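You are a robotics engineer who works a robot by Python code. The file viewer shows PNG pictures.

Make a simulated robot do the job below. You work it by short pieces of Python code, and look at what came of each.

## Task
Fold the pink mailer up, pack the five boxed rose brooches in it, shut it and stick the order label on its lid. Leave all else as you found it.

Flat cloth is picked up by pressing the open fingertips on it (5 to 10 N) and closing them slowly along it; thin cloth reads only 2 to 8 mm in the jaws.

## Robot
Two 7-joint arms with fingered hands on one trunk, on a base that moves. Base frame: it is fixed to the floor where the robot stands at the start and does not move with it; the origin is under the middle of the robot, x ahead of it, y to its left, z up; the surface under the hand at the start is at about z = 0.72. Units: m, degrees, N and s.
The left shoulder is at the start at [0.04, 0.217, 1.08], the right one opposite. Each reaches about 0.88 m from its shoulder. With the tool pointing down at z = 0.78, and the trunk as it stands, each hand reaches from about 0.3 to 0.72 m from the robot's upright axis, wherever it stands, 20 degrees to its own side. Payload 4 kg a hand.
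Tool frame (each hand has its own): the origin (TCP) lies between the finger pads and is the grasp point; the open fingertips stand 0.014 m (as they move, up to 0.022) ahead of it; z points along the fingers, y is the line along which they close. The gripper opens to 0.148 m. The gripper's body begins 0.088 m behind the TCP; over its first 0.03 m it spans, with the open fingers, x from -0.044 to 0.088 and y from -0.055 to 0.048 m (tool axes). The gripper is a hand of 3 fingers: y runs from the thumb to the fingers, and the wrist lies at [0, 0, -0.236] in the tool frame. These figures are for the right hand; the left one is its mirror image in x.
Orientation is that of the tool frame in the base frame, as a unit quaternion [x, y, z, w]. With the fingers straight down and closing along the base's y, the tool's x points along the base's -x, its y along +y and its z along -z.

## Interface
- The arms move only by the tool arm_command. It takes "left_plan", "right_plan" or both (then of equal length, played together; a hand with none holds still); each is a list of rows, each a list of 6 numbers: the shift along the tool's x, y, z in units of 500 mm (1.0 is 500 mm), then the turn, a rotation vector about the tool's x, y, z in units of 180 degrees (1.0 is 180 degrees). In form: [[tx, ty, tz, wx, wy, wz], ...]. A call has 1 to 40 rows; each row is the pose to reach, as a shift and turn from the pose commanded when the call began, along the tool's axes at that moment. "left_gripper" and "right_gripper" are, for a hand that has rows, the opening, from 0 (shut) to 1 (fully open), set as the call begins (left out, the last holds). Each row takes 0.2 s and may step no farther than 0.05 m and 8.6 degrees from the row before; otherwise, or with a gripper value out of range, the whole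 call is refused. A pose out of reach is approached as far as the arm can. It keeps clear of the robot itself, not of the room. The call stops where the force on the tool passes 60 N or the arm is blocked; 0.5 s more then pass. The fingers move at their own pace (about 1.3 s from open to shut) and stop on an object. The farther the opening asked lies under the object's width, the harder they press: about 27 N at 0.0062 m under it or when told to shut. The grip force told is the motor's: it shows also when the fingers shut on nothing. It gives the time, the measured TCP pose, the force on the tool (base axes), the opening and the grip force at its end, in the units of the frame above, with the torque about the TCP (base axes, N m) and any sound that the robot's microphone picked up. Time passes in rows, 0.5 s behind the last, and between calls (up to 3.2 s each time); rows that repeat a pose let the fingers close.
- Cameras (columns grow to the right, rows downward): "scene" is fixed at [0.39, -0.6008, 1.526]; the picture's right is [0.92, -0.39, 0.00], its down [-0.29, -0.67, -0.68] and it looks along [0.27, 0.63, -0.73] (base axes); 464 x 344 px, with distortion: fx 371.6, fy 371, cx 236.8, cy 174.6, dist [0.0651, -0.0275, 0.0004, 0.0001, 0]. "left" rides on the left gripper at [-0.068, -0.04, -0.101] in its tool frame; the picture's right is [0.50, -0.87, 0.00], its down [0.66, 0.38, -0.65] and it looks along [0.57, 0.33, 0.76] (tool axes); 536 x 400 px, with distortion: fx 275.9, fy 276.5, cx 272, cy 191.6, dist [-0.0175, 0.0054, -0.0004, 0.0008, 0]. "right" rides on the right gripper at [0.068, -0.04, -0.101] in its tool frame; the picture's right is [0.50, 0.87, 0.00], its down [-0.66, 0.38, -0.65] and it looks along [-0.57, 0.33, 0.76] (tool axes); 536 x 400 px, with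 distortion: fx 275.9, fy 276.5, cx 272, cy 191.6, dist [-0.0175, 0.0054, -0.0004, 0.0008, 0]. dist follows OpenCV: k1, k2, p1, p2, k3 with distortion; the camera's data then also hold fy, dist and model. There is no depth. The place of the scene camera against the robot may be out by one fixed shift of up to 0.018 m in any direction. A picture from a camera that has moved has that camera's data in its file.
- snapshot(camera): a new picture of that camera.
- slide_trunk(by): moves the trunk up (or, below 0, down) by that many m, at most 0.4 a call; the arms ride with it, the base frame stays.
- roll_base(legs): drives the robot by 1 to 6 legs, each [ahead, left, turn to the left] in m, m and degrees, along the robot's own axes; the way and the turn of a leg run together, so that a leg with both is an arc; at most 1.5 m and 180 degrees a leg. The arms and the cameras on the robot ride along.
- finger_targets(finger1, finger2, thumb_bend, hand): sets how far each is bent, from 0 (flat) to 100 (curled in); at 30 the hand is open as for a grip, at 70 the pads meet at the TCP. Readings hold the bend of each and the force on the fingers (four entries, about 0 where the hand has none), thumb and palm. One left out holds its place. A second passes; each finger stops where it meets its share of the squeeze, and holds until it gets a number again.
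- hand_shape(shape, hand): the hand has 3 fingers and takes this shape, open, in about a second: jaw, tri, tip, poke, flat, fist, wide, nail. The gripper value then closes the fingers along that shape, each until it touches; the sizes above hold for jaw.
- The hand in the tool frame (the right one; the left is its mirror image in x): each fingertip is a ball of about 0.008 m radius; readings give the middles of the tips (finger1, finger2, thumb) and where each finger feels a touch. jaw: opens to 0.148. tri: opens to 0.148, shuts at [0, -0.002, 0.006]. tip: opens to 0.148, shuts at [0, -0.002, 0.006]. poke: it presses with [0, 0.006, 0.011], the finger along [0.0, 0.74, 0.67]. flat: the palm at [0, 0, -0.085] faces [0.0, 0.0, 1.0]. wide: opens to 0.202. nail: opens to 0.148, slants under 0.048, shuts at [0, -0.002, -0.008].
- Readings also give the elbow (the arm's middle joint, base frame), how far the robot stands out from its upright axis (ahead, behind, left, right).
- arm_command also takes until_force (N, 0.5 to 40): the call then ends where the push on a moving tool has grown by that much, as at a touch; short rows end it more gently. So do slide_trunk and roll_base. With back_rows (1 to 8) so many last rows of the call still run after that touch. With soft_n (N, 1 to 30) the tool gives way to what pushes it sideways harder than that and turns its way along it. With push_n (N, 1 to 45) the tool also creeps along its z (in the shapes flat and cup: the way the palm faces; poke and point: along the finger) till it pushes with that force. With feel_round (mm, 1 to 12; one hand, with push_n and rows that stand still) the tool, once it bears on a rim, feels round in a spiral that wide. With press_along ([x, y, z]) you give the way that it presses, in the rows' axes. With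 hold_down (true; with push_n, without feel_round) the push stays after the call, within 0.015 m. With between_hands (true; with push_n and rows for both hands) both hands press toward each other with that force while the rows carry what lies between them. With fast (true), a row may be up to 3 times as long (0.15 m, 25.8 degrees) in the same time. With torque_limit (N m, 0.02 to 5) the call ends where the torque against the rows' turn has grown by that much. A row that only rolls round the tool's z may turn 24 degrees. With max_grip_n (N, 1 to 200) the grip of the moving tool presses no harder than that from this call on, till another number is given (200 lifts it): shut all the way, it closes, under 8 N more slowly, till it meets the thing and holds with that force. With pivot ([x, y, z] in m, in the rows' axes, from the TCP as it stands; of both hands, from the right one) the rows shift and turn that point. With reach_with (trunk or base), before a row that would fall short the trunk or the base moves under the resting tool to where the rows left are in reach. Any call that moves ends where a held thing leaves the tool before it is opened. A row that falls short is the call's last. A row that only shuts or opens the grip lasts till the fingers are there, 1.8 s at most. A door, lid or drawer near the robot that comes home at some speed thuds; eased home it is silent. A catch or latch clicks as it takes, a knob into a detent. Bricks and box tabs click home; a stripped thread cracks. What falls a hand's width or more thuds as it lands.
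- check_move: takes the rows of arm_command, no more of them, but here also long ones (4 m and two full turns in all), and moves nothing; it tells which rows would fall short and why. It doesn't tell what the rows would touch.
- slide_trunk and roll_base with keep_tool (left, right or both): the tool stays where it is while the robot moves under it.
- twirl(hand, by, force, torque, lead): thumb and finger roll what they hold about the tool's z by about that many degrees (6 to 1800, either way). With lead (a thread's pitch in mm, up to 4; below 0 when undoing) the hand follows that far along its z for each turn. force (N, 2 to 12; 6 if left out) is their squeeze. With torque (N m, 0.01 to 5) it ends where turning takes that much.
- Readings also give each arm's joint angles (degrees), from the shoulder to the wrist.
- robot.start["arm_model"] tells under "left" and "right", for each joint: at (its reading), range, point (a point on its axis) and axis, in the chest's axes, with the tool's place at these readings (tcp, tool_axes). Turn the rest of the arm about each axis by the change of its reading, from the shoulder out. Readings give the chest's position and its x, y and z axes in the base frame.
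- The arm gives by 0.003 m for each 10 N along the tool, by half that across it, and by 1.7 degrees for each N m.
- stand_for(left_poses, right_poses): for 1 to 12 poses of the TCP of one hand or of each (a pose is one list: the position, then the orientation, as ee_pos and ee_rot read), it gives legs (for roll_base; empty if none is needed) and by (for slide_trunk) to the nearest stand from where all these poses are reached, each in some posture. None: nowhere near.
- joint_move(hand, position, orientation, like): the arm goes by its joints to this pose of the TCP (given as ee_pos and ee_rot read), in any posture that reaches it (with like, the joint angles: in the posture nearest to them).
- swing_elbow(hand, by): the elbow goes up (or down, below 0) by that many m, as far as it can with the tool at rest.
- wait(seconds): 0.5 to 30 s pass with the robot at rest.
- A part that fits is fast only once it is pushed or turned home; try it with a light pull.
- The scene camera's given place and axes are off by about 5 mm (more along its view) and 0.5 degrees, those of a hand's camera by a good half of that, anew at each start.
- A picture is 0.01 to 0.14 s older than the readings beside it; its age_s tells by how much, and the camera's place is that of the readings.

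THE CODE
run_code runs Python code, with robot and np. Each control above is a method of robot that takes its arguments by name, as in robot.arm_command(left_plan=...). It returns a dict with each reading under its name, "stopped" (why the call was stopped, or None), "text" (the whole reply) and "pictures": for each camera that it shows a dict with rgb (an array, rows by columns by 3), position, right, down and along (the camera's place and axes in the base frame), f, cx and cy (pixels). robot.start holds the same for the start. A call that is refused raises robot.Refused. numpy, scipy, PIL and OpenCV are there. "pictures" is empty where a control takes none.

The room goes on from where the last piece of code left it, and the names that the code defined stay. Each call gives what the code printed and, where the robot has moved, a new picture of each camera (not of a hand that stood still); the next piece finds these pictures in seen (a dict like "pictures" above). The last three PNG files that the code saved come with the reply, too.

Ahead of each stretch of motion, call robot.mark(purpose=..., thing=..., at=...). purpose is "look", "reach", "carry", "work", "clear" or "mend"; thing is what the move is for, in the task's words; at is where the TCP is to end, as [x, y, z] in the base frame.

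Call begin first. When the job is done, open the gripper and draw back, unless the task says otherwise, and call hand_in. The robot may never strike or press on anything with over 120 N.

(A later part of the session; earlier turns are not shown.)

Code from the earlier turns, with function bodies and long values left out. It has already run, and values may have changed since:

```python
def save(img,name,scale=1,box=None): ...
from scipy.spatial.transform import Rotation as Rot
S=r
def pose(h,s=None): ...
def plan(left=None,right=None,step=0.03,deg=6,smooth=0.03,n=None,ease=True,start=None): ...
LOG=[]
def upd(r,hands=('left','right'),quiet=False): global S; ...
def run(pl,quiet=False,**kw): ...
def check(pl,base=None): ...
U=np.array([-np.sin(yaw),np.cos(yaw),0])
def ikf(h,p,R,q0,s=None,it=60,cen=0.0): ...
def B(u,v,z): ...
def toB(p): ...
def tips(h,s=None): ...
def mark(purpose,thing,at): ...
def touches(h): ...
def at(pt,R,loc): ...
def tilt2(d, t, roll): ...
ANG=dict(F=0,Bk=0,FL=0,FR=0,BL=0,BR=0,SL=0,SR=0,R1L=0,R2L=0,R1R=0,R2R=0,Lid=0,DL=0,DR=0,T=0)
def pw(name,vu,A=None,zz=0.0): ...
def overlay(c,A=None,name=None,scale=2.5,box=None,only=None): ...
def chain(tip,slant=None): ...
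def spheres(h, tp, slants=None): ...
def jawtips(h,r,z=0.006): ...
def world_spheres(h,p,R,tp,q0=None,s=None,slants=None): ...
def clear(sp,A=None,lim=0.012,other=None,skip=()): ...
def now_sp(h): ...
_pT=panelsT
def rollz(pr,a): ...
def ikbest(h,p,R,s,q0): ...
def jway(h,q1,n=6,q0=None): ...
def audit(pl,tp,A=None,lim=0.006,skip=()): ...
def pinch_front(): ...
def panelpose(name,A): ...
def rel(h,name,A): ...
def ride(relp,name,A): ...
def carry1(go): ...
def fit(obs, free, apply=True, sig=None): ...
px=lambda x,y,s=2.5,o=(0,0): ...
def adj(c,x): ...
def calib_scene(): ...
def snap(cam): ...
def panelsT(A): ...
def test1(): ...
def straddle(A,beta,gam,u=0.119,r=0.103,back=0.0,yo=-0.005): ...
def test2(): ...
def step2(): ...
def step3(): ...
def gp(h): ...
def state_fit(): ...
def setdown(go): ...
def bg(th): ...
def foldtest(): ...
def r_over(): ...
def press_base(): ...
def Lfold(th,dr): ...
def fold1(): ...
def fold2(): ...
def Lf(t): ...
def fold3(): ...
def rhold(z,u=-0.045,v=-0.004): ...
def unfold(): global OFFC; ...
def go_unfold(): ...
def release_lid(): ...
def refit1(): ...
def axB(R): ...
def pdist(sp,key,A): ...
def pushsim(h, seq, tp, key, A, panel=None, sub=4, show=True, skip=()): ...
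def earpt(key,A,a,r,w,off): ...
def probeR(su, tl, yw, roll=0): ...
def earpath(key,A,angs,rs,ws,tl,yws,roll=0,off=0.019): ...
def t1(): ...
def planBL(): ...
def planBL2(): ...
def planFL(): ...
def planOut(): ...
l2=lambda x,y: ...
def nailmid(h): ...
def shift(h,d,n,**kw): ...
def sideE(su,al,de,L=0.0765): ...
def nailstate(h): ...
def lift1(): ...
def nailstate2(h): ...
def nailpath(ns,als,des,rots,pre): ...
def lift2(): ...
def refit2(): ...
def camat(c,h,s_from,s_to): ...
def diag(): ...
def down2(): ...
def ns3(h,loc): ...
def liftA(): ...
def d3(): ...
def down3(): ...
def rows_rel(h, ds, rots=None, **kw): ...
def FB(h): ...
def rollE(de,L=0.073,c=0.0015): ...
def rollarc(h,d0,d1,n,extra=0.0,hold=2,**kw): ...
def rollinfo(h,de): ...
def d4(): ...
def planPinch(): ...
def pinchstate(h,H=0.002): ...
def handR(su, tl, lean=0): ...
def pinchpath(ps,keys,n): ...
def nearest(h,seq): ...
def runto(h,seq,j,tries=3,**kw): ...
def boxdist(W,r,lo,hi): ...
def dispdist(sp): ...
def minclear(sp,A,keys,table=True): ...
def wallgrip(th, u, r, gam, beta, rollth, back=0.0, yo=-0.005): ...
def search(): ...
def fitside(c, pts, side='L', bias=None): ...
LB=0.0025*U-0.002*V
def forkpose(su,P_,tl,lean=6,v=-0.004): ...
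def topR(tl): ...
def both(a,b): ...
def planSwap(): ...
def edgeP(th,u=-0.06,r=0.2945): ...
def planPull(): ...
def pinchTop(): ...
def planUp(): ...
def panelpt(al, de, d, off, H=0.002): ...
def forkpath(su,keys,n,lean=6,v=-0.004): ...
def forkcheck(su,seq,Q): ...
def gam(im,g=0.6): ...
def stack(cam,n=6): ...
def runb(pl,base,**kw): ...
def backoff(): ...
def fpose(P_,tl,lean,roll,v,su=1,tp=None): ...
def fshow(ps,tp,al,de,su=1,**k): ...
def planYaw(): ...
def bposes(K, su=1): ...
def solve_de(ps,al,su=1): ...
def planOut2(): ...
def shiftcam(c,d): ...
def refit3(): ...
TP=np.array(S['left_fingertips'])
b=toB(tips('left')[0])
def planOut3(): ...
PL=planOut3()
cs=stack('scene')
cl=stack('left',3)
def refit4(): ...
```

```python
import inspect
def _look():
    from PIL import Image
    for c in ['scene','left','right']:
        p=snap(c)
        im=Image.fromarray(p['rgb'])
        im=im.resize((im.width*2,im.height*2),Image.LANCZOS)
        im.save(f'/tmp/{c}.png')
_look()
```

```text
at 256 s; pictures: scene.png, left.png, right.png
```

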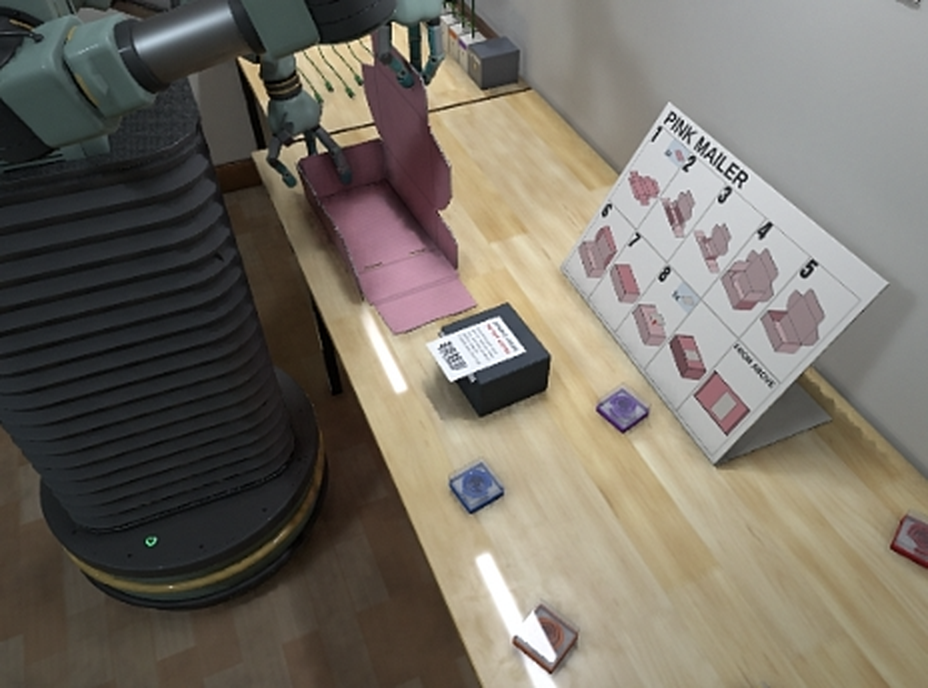

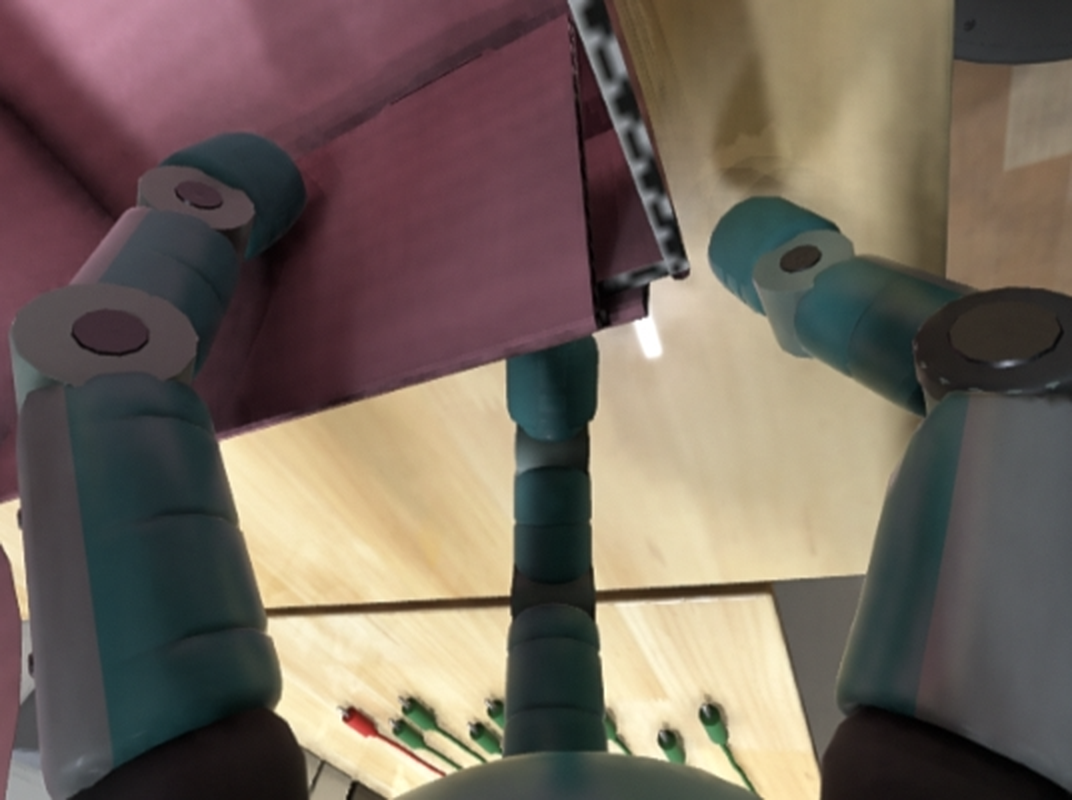

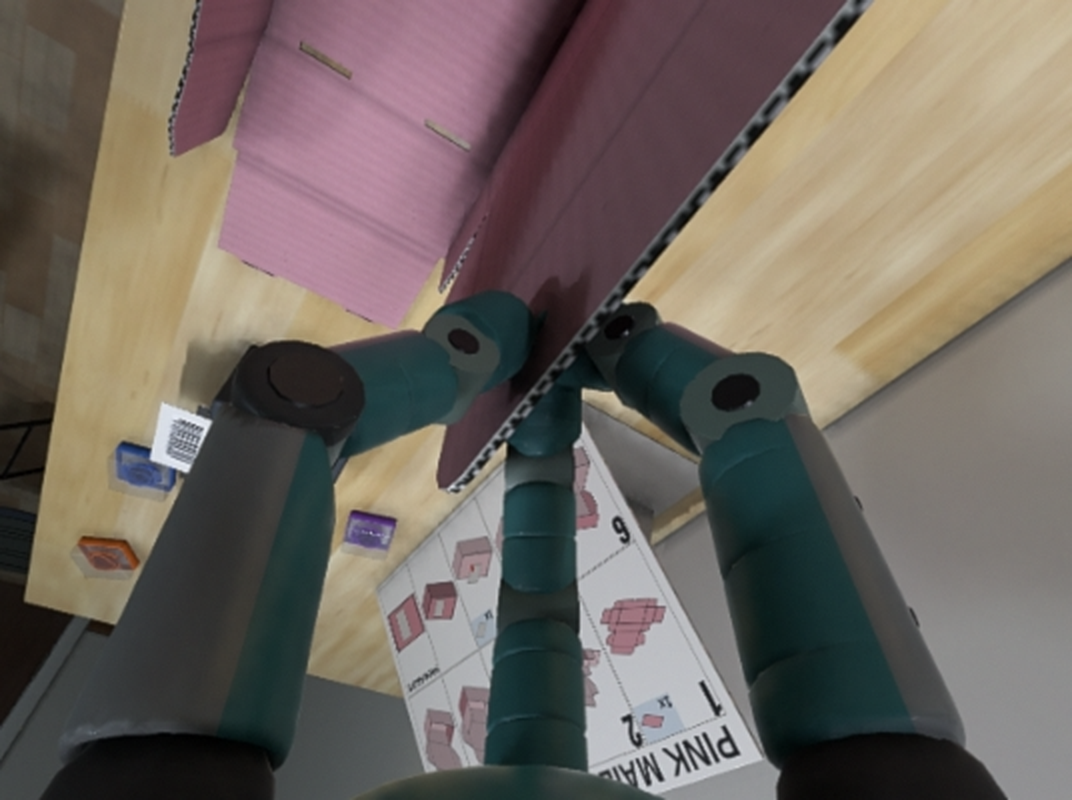

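```python
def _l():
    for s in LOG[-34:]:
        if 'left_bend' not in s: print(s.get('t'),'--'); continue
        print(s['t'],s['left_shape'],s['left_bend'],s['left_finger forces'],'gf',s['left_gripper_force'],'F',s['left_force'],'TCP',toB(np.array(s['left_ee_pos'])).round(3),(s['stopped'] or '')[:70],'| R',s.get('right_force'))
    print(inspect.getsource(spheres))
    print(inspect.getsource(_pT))
_l()
```

```text
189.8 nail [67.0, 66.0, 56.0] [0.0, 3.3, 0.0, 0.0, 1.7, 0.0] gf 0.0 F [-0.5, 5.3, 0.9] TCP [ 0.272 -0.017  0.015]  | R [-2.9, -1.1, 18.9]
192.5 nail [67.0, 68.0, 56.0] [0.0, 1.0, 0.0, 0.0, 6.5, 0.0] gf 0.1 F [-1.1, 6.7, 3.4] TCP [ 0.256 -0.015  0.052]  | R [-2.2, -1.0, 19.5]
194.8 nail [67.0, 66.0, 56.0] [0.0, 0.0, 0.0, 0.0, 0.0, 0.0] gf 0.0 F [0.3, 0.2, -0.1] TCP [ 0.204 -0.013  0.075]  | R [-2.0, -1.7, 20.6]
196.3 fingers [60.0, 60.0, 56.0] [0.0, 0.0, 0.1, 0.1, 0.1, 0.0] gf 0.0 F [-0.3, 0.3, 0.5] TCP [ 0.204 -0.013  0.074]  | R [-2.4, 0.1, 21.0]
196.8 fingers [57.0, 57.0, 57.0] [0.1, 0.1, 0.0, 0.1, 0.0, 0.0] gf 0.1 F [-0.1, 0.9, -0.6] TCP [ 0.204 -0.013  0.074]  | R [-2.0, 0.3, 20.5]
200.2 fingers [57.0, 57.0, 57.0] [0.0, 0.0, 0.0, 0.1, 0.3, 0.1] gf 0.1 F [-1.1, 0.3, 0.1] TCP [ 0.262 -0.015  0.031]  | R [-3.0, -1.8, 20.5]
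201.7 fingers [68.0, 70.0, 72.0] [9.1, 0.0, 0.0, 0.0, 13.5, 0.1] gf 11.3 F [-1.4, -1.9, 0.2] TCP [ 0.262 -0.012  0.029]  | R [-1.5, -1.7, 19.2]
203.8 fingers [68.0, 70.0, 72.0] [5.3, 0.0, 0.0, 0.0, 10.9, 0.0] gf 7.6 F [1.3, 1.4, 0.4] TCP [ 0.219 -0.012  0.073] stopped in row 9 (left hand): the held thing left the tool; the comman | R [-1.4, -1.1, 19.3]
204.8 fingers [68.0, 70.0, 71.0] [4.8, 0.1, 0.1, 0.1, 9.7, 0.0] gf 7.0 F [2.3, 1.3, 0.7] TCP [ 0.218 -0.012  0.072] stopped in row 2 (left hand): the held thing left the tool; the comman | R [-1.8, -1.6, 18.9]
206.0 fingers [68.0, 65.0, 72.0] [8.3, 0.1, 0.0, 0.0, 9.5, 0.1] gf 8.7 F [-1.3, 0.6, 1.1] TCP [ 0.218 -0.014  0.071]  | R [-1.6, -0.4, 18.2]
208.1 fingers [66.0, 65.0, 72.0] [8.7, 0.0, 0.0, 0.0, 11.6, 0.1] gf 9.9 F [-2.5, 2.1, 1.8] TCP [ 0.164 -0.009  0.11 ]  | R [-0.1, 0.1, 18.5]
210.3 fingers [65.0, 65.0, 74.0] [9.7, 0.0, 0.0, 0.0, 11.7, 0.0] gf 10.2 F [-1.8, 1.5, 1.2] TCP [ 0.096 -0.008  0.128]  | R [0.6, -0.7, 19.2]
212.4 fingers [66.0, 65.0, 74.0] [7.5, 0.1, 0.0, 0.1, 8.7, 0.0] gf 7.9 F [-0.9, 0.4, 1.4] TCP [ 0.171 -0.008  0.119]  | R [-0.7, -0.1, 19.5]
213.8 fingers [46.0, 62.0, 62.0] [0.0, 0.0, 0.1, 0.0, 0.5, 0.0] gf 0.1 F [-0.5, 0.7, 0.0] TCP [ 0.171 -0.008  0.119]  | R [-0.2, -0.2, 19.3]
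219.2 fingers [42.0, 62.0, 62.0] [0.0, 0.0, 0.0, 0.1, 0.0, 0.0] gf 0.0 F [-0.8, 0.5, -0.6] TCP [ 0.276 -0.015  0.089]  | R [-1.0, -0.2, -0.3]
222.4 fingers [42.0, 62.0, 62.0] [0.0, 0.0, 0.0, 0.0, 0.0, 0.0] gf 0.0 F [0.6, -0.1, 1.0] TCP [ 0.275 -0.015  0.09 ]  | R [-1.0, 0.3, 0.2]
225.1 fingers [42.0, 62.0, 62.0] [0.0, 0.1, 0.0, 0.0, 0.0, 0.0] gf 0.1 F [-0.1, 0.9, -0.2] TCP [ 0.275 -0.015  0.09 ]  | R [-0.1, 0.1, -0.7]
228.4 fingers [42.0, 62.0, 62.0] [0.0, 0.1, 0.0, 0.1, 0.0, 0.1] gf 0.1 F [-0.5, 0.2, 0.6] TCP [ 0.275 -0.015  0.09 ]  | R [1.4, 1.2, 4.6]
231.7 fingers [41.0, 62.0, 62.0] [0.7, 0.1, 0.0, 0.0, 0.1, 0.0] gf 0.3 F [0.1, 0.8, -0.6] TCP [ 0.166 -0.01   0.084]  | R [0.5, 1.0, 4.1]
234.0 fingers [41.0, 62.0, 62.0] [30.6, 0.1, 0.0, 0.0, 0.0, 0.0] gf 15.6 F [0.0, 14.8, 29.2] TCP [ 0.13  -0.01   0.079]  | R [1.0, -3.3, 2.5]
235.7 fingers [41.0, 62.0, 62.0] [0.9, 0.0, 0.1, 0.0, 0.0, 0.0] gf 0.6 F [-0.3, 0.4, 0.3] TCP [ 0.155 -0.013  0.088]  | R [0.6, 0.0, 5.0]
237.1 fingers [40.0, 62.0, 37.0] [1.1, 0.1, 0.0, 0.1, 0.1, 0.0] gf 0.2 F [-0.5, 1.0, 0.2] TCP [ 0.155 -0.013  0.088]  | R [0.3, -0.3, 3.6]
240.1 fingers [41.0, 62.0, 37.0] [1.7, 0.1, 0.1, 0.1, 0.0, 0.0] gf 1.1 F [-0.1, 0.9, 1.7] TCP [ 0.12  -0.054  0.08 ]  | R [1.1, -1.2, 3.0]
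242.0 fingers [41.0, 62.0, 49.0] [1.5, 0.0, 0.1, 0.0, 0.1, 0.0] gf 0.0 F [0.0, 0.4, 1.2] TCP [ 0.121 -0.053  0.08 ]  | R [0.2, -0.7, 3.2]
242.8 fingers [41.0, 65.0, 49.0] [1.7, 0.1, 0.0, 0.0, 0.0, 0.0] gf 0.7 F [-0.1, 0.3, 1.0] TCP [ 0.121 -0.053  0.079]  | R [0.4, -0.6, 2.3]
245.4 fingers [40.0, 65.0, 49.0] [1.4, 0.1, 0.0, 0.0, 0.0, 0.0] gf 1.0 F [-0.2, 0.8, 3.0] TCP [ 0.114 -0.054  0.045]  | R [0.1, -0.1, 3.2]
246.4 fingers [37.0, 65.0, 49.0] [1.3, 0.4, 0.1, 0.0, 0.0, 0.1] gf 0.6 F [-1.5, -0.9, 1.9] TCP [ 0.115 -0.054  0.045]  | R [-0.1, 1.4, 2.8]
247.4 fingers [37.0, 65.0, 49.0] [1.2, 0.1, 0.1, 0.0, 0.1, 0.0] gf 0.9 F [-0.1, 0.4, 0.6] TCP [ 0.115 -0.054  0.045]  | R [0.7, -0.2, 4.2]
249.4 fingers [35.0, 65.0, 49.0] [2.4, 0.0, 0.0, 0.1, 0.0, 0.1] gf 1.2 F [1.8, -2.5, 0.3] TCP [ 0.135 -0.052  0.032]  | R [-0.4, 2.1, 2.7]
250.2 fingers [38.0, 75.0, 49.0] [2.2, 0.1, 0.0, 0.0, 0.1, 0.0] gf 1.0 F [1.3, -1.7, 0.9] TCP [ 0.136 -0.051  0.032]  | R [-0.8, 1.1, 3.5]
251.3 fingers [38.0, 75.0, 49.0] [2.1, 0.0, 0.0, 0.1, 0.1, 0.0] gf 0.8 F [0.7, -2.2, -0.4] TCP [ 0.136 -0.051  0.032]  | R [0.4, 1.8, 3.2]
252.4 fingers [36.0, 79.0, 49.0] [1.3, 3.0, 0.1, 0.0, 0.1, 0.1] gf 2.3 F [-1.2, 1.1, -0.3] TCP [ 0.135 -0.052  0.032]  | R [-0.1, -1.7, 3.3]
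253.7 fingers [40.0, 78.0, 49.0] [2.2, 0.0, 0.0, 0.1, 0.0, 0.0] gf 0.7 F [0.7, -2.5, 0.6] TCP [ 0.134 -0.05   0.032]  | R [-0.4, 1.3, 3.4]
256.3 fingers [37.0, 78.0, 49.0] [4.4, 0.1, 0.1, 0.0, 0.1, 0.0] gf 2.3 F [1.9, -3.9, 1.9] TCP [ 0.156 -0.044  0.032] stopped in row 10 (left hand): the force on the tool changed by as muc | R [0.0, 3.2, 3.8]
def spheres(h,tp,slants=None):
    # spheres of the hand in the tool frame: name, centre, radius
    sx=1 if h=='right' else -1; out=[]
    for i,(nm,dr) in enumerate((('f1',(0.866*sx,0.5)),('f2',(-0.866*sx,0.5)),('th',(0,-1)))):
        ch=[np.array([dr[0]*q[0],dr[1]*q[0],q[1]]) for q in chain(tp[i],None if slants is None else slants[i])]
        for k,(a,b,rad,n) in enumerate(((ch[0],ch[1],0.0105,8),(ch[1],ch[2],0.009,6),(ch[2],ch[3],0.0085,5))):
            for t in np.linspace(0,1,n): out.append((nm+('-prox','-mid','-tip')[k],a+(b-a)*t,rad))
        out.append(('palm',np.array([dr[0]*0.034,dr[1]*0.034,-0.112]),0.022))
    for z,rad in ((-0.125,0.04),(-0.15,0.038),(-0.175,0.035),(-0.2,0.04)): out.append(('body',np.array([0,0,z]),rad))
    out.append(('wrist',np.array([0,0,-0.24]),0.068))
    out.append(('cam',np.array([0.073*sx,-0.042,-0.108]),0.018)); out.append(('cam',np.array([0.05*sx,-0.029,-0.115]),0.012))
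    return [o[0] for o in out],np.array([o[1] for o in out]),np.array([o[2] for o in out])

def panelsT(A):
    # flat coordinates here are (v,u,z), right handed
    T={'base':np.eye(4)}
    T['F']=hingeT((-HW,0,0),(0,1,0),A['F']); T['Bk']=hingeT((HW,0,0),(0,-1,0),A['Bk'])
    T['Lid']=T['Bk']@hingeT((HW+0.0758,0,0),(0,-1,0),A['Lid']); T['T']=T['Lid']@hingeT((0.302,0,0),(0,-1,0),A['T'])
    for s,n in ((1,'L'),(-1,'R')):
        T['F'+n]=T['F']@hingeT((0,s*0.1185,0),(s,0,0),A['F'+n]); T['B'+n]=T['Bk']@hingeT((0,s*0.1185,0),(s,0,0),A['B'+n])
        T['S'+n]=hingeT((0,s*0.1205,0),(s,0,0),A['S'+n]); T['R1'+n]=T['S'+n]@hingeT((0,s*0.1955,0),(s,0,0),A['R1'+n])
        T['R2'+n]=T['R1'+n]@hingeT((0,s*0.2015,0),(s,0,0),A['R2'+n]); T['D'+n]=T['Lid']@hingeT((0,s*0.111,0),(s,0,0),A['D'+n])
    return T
at 256 s; pictures: none, as the robot has not moved
```

```python
def tri_pose(su,uT,v,zt,tl=0,lean=8,roll=-60):
    R=Rot.from_rotvec(U*np.radians(-lean))*tilt2(-su*U,tl,roll*su)
    return at(B(su*uT,v,zt),R,(0,0,0.006))
def _t():
    p,R=pose('left'); print(axB(R),toB(tips('left')).round(4))
    q0=np.array(S['left_joint angles'])
    for lean in (5,10,15,20):
        for tl in (0,5):
            ps=tri_pose(1,0.1205,-0.022,0.03,tl,lean)
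            q,e=ikf('left',*ps,q0)
            A=dict(ANG,SL=90,R1L=90,R2L=90)
            sp=world_spheres('left',*ps,jawtips('left',[0.0125,0.022,0.022]),q0)
            print(lean,tl,q.round(0),round(e,4),clear(sp,A,0.008,other=now_sp('right')))
    for r in (0.0125,0.03,0.06):
        print(r,np.round(chain(jawtips('left',r)[0]),4).tolist())
_t()
```

```text
[[ 0.99 -0.08 -0.1 ]
 [ 0.09  0.99  0.13]
 [-0.08  0.14 -0.99]] [[ 0.0986 -0.0073  0.0339]
 [ 0.152  -0.0462  0.0373]
 [ 0.1511 -0.0901  0.0195]]
5 0 [  53.   26.  -69.  116.  104. -133.  102.] 0.0 f1-tip:R2L=-4 f2-tip:SL=1 th-tip:SL=1 f1-tip:FL=2 th-tip:FL=3 f2-tip:FL=3 f1-tip:SL=4 f2-mid:SL=4 th-mid:SL=4 f1-mid:R2L=5 f2-tip:BL=6 th-mid:FL=6 f2-mid:BL=7
5 5 [  49.   28.  -64.  118.  101. -128.   95.] 0.0 f1-tip:R2L=-4 f2-tip:SL=1 th-tip:SL=1 f1-tip:FL=2 th-tip:FL=3 f1-mid:R2L=3 f2-tip:FL=3 f1-tip:SL=4 f2-tip:BL=6 f2-mid:SL=6 th-mid:SL=6
10 0 [  51.   26.  -70.  120.   99. -134.  104.] 0.0 f1-tip:R2L=-4 f2-tip:SL=1 th-tip:SL=1 f1-tip:FL=2 th-tip:FL=3 f2-tip:FL=3 f1-tip:SL=4 f2-mid:SL=4 th-mid:SL=4 f1-mid:R2L=5 th-mid:FL=6 f2-tip:BL=6
10 5 [  47.   28.  -65.  121.   95. -129.   97.] 0.0 f1-tip:R2L=-4 f2-tip:SL=1 th-tip:SL=1 f1-tip:FL=2 th-tip:FL=3 f1-mid:R2L=3 f2-tip:FL=3 f1-tip:SL=4 f2-mid:SL=6 th-mid:SL=6 f2-tip:BL=6
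15 0 [  50.   26.  -71.  123.   94. -136.  107.] 0.0 f1-tip:R2L=-4 f2-tip:SL=1 th-tip:SL=1 f1-tip:FL=2 th-tip:FL=3 f2-tip:FL=3 f1-tip:SL=4 f2-mid:SL=4 th-mid:SL=4 f1-mid:R2L=5 th-mid:FL=6 f2-tip:BL=6 f2-mid:FL=7
15 5 [  46.   29.  -66.  125.   89. -130.   99.] 0.0 f1-tip:R2L=-4 f2-tip:SL=1 th-tip:SL=1 f1-tip:FL=2 th-tip:FL=3 f1-mid:R2L=3 f2-tip:FL=3 f1-tip:SL=4 f2-mid:SL=6 th-mid:SL=6 f2-tip:BL=6
20 0 [  49.   26.  -73.  126.   88. -137.  109.] 0.0 f1-tip:R2L=-4 f2-tip:SL=1 th-tip:SL=1 f1-tip:FL=2 th-tip:FL=3 f2-tip:FL=3 f1-tip:SL=4 f2-mid:SL=4 th-mid:SL=4 f1-mid:R2L=5 th-mid:FL=6 f2-mid:FL=7 f2-tip:BL=7
20 5 [  44.   29.  -68.  128.   83. -130.  100.] 0.0 f1-tip:R2L=-4 f2-tip:SL=1 th-tip:SL=1 f1-tip:FL=2 th-tip:FL=3 f1-mid:R2L=3 f2-tip:FL=3 f1-tip:SL=4 f2-mid:SL=6 th-mid:SL=6 f2-tip:BL=7
0.0125 [[0.038, -0.093], [0.044, -0.0413], [0.0218, -0.0156], [0.0125, 0.006]]
0.03 [[0.038, -0.093], [0.0561, -0.0443], [0.0363, -0.0166], [0.03, 0.006]]
0.06 [[0.038, -0.093], [0.0678, -0.0504], [0.0592, -0.0175], [0.06, 0.006]]
at 256 s; pictures: none, as the robot has not moved
```

```python
def _t():
    ps=tri_pose(1,0.1205,-0.02,0.03,0,12)
    mark('work','left inner wall of the pink mailer',ps[0])
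    upd(robot.finger_targets(finger1=80,finger2=54,hand='left'),('left','right'))
    print(S['left_bend'],toB(tips('left')).round(4).tolist(),FB('left'),FB('right'))
_t()
```

```text
t 257.7 stopped: None {}
  left pos [0.5793, 0.5956, 0.7535] F [2.1, -4.1, 2.1] M [-0.12, -0.09, -0.06] w 0.0842 gf 1.7 ff [4.6, 0.0, 0.0, 0.0, 0.1, 0.0] q [47.7, 34.1, -67.0, 126.7, 97.1, -127.1, 133.4]
  right pos [0.7162, 0.3978, 0.9987] F [0.0, 3.0, 2.9] M [-0.01, -0.01, 0.0] w 0.0035 gf 18.1 ff [0.0, 0.1, 0.1, 0.0, 17.9, 0.1] q [108.7, 20.3, -99.8, 86.4, 141.6, -106.7, 91.6]
   | left_mean force: [1.69, -3.85, 2.72]
   | left_touch: [[-0.0525, 0.033, 0.0087], -, -]
   | right_mean force: [-0.05, 3.26, 2.77]
   | right_touch: [-, -, [0.0004, -0.004, 0.0056]]
[38.0, 59.0, 49.0] [[0.0982, -0.0077, 0.0334], [0.1803, -0.0322, 0.0265], [0.1499, -0.0918, 0.0191]] [-4.2  1.8  2.1] [3.  0.2 2.9]
at 258 s; pictures: scene
```

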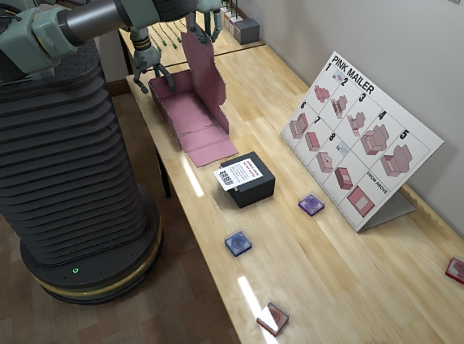

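```python
def _t():
    ps=tri_pose(1,0.151,-0.014,0.031,0,10)
    pl=plan(left=[ps],step=0.008,deg=5,ease=False)
    print(len(pl['left']))
    run(pl,until_force=8)
    print(S['left_bend'],toB(tips('left')).round(4).tolist(),FB('left'),FB('right'))
_t()
```

```text
8
t 260.0 stopped: None {}
  left pos [0.6105, 0.5959, 0.7572] F [1.3, -1.9, 0.9] M [-0.09, 0.0, -0.01] w 0.0757 gf 1.8 ff [2.9, 0.0, 0.0, 0.1, 0.0, 0.0] q [50.6, 30.6, -67.8, 121.2, 99.2, -132.8, 100.4]
   | left_touch: [[-0.0386, 0.0294, 0.0094], -, -]
   | right_touch: [-, -, [0.0003, -0.0037, 0.0049]]
   | left joints allow a turn about the tool's z of: [280.0, -70.0]
[45.0, 54.0, 49.0] [[0.0977, -0.0072, 0.0292], [0.1711, 0.0183, 0.0348], [0.1762, -0.0539, 0.0223]] [-2.   1.2  0.9] [2.7 0.1 3.5]
at 260 s; pictures: scene, left
```

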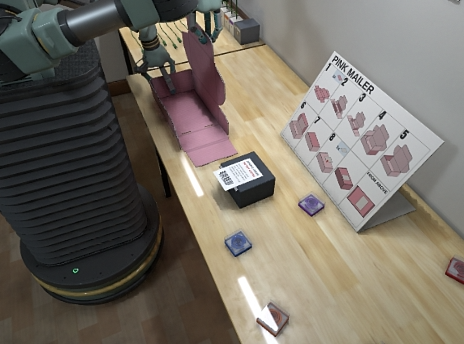

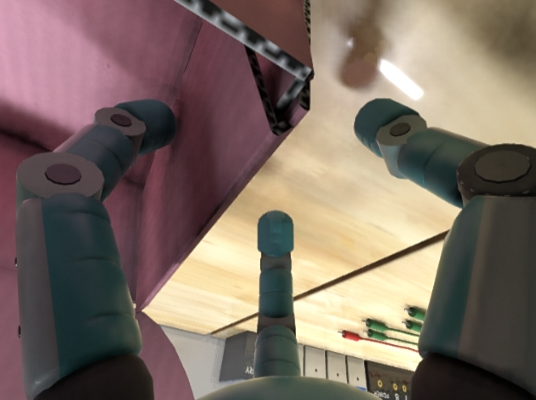

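```python
def _t():
    ps=tri_pose(1,0.1205,-0.016,0.028,0,12)
    pl=plan(left=[ps],step=0.005,deg=5,ease=False)
    print(len(pl['left']))
    run(pl,until_force=8)
    print(S['left_bend'],toB(tips('left')).round(4).tolist(),FB('left'),FB('right'))
    if S['stopped']: return
    upd(robot.finger_targets(finger1=82,finger2=62,thumb_bend=72,hand='left'),('left','right'))
    print(S['left_bend'],toB(tips('left')).round(4).tolist(),FB('left'),FB('right'))
    save(gam(stack('left',3)['rgb']),'/tmp/l.png',2)
_t()
```

```text
7
t 262.1 stopped: None {}
  left pos [0.6084, 0.5644, 0.7558] F [0.8, -2.1, 0.7] M [0.04, -0.02, -0.04] w 0.0632 gf 1.0 ff [1.4, 0.1, 0.0, 0.0, 0.1, 0.0] q [50.9, 26.0, -70.2, 120.6, 97.2, -134.9, 104.9]
   | left_touch: [[-0.0193, 0.0232, 0.0051], -, -]
   | right_touch: [-, -, [0.0003, -0.0045, 0.0054]]
   | left joints allow a turn about the tool's z of: [280.0, -70.0]
[57.0, 54.0, 49.0] [[0.0873, -0.007, 0.0357], [0.1399, 0.0138, 0.0345], [0.1449, -0.0579, 0.0194]] [-2.2  0.6  0.7] [ 0.6 -0.5  4.3]
t 264.2 stopped: None {}
  left pos [0.6087, 0.5649, 0.7561] F [-0.2, 1.0, -0.7] M [0.06, 0.0, 0.04] w 0.0213 gf 6.8 ff [5.8, 1.3, 0.0, 0.0, 6.4, 0.0] q [51.0, 26.0, -70.3, 120.6, 97.3, -134.9, 105.1]
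  right pos [0.7188, 0.3964, 0.9979] F [0.1, -0.1, 3.5] M [0.03, 0.03, 0.03] w 0.0035 gf 18.0 ff [0.0, 0.1, 0.0, 0.1, 17.8, 0.0] q [108.7, 20.3, -99.8, 86.2, 141.6, -106.9, 91.4]
   | left_mean force: [0.35, -0.29, 0.4]
   | left_touch: [[-0.0183, 0.0085, 0.006], [0.0126, 0.016, 0.0057], [-0.0048, -0.0125, 0.0082]]
   | right_mean force: [0.19, 1.04, 3.63]
   | right_touch: [-, -, [0.0003, -0.0037, 0.0045]]
[61.0, 63.0, 68.0] [[0.0951, -0.0208, 0.0292], [0.1313, 0.0013, 0.032], [0.1286, -0.0308, 0.0234]] [ 1.  -0.1 -0.7] [-0.1  0.1  3.5]
at 264 s; pictures: scene, left, l.png
```

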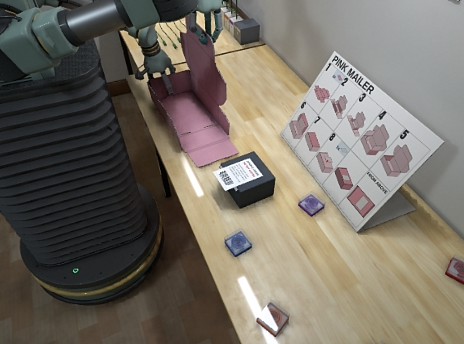

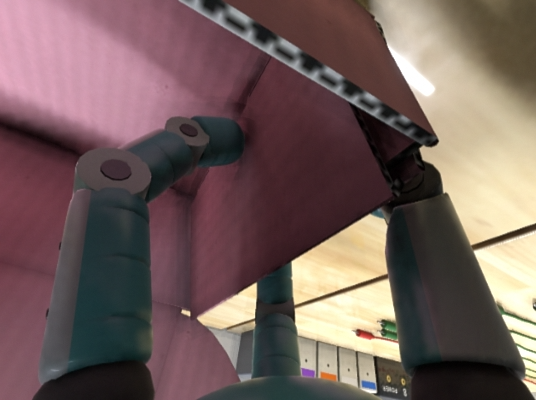

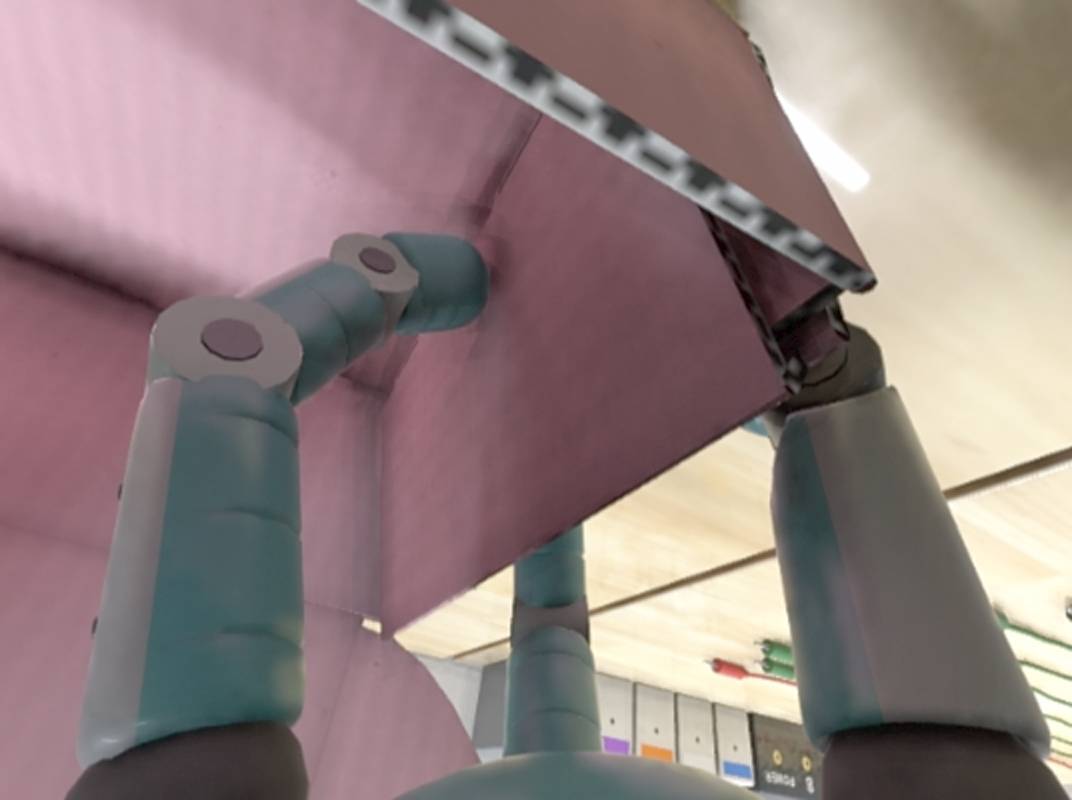

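```python
cL=stack('left',8)
print(toB(np.array(cL['position'])))
save(gam(cL['rgb']),'/tmp/l.png',8,(335,80,455,220))
def _t():
    c=shiftcam(cL,LB); c=dict(c,rgb=gam(cL['rgb']))
    overlay(c,ANG,'/tmp/o.png',2.5,only=('F','FL','BL','SL','R1L','R2L','Bk','base'))
    save(gam(cL['rgb']),'/tmp/l2.png',6,(140,120,290,340))
_t()
```

```text
[ 0.0823 -0.1043  0.1191]
at 264 s; pictures: l.png, o.png, l2.png
```

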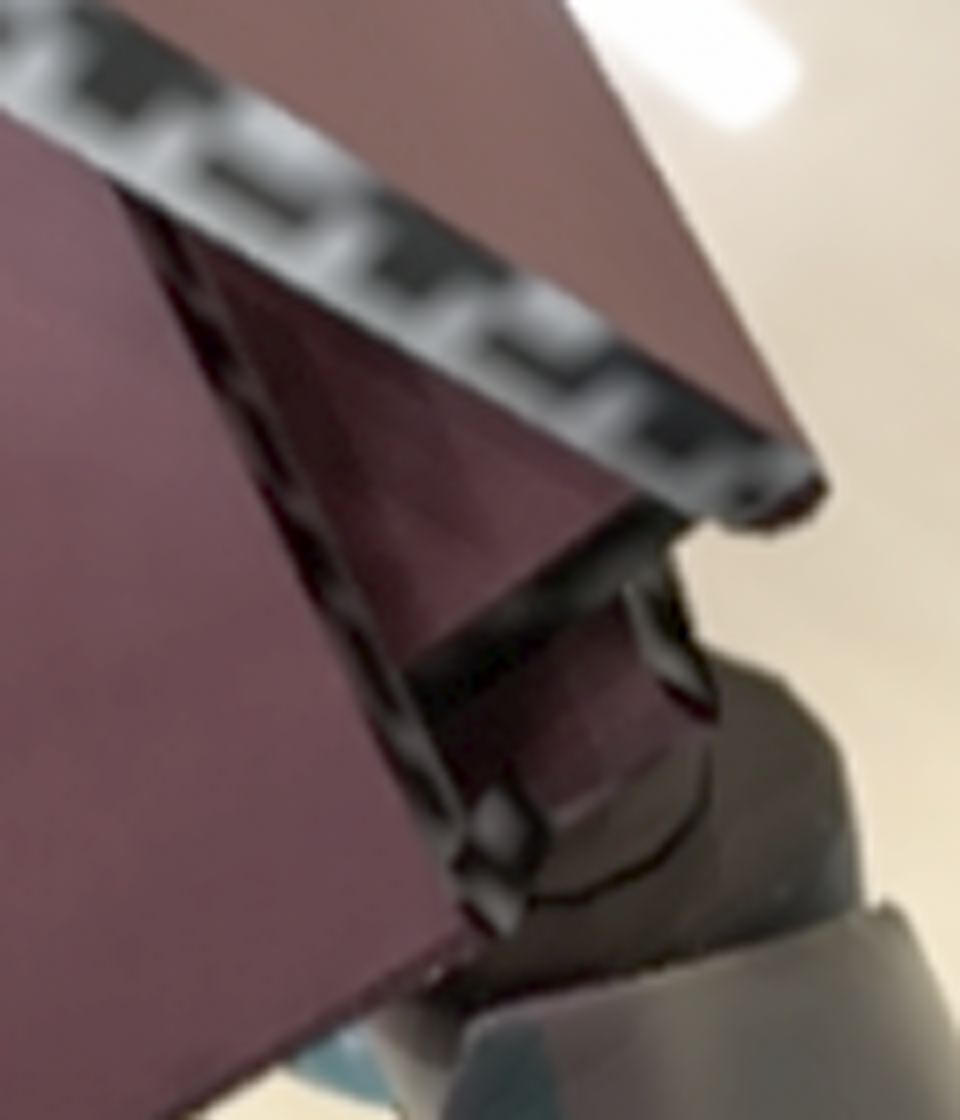

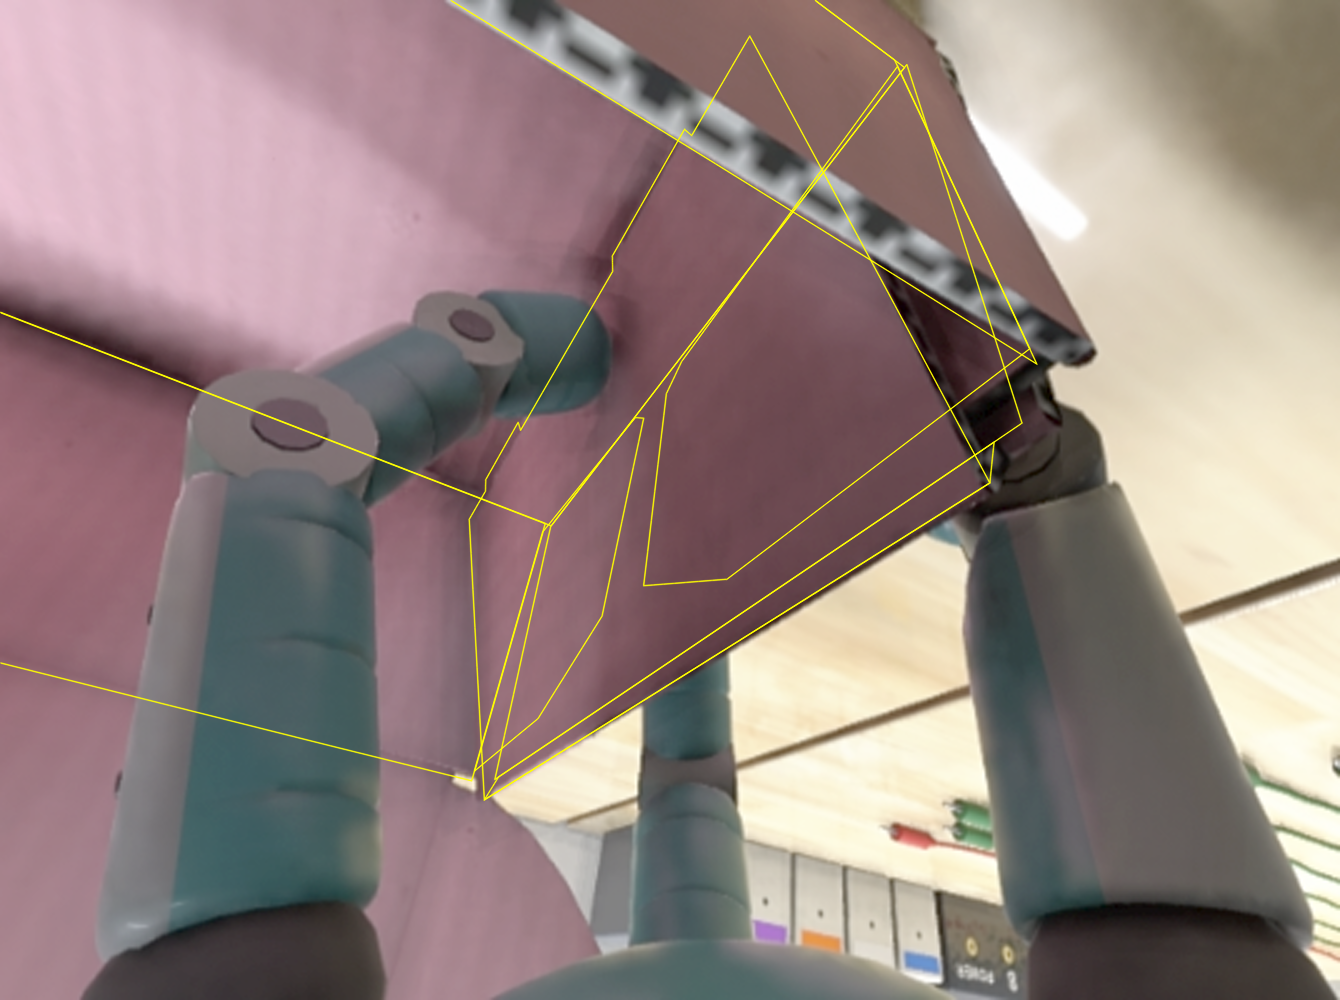

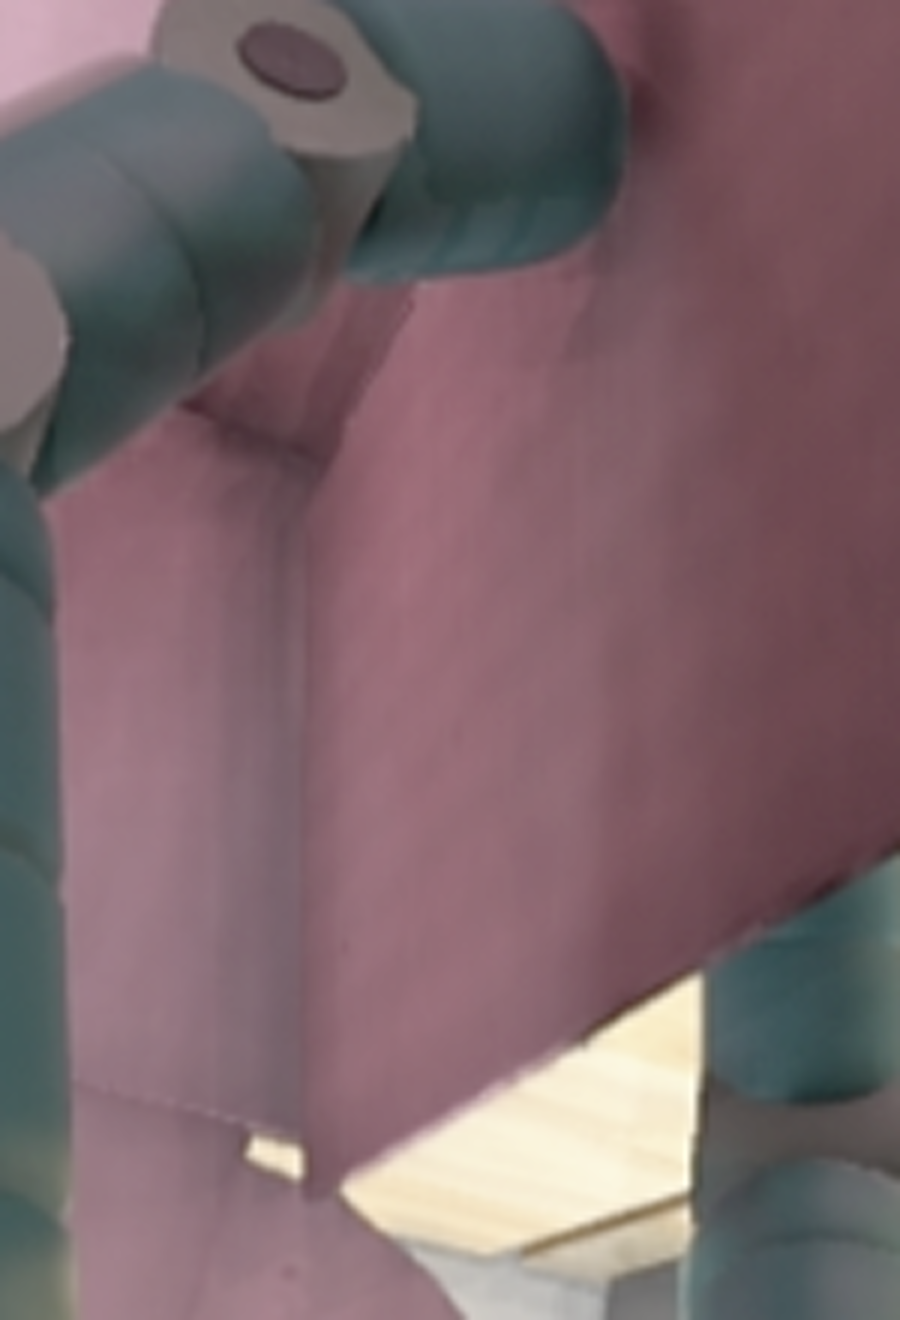

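```python
def _t():
    upd(robot.finger_targets(finger1=90,finger2=70,thumb_bend=84,hand='left'),('left','right'))
    print(S['left_bend'],toB(tips('left')).round(4).tolist(),FB('left'),FB('right'))
    c=stack('left',4)
    save(gam(c['rgb']),'/tmp/l.png',2)
_t()
```

```text
t 265.7 stopped: None {}
  left pos [0.6084, 0.5645, 0.7562] F [0.7, -0.8, 0.1] M [-0.05, -0.03, 0.02] w 0.0179 gf 6.9 ff [7.3, 0.0, 0.0, 0.0, 6.3, 0.1] q [50.9, 26.1, -70.1, 120.8, 97.1, -134.8, 104.9]
  right pos [0.7189, 0.3959, 0.9977] F [0.6, -1.3, 3.7] M [0.01, -0.01, -0.01] w 0.0035 gf 17.9 ff [0.0, 0.0, 0.0, 0.0, 18.0, 0.1] q [108.7, 20.4, -99.8, 86.4, 141.5, -106.8, 91.4]
   | left_mean force: [-0.32, 0.71, 0.04]
   | left_touch: [[-0.0191, 0.0115, 0.0079], -, [-0.005, -0.0052, 0.0036]]
   | right_mean force: [0.38, -1.25, 3.23]
   | right_touch: [-, -, [-0.0005, -0.0035, 0.0053]]
[59.0, 65.0, 68.0] [[0.0932, -0.0162, 0.028], [0.1295, -0.0047, 0.0294], [0.1249, -0.0247, 0.0288]] [-0.8  0.6  0.1] [-1.3  0.5  3.7]
at 266 s; pictures: scene, left, l.png
```

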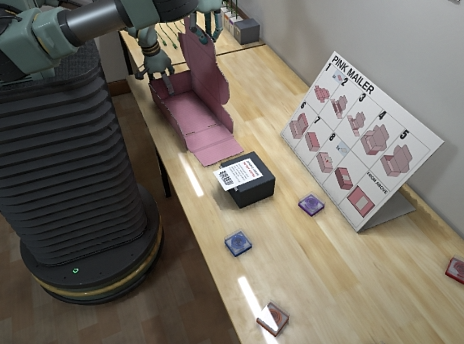

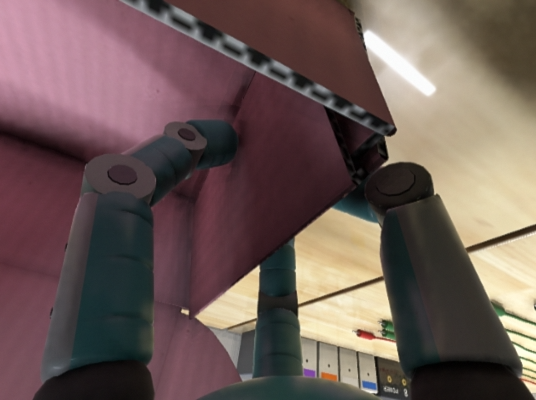

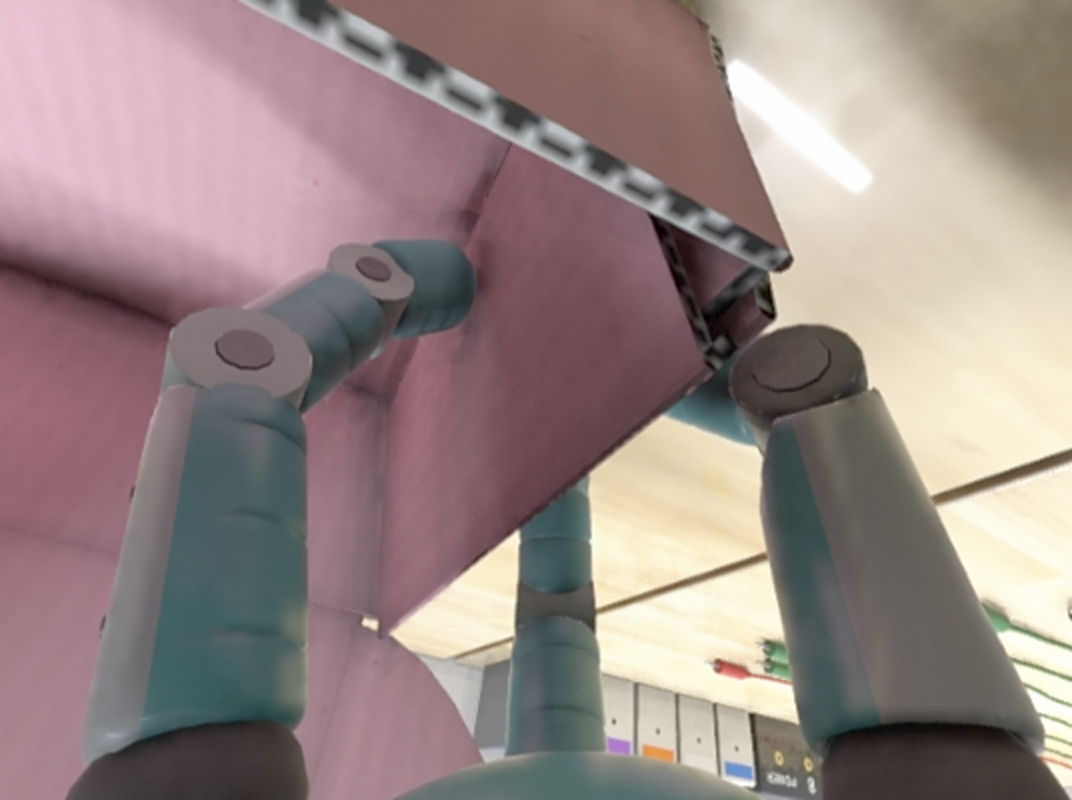

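```python
def _t():
    rows_rel('left',[(0.0005,0,-0.002),(0.001,0,-0.004),(0.0015,0,-0.006),(0.002,0,-0.008),(0.002,0,-0.008),(0.002,0,-0.008)],max_grip_n=200,until_force=30)
    print(S['left_bend'],toB(tips('left')).round(4).tolist(),FB('left'),FB('right'))
    c=stack('left',4)
    save(gam(c['rgb']),'/tmp/l.png',2)
_t()
```

```text
t 267.3 stopped: None {}
  left pos [0.609, 0.5649, 0.7503] F [-2.7, -0.9, 7.3] M [-0.08, 0.01, -0.03] w 0.0147 gf 6.4 ff [7.2, 0.0, 0.0, 0.1, 6.2, 0.0] q [49.8, 26.2, -69.8, 120.5, 95.6, -134.1, 103.4]
   | left_mean force: [-2.37, -0.9, 7.23]
   | left_touch: [[-0.0176, 0.0106, 0.0069], -, [-0.0051, -0.003, 0.0029]]
   | right_mean force: [0.81, -0.45, 3.36]
   | right_touch: [-, -, [0.0004, -0.0028, 0.0049]]
   | left joints allow a turn about the tool's z of: [280.0, -70.0]
[60.0, 65.0, 69.0] [[0.096, -0.0153, 0.0229], [0.1298, -0.004, 0.0235], [0.1246, -0.0229, 0.0243]] [-0.7 -2.8  7.3] [-0.2  0.3  5.2]
at 267 s; pictures: scene, left, l.png
```

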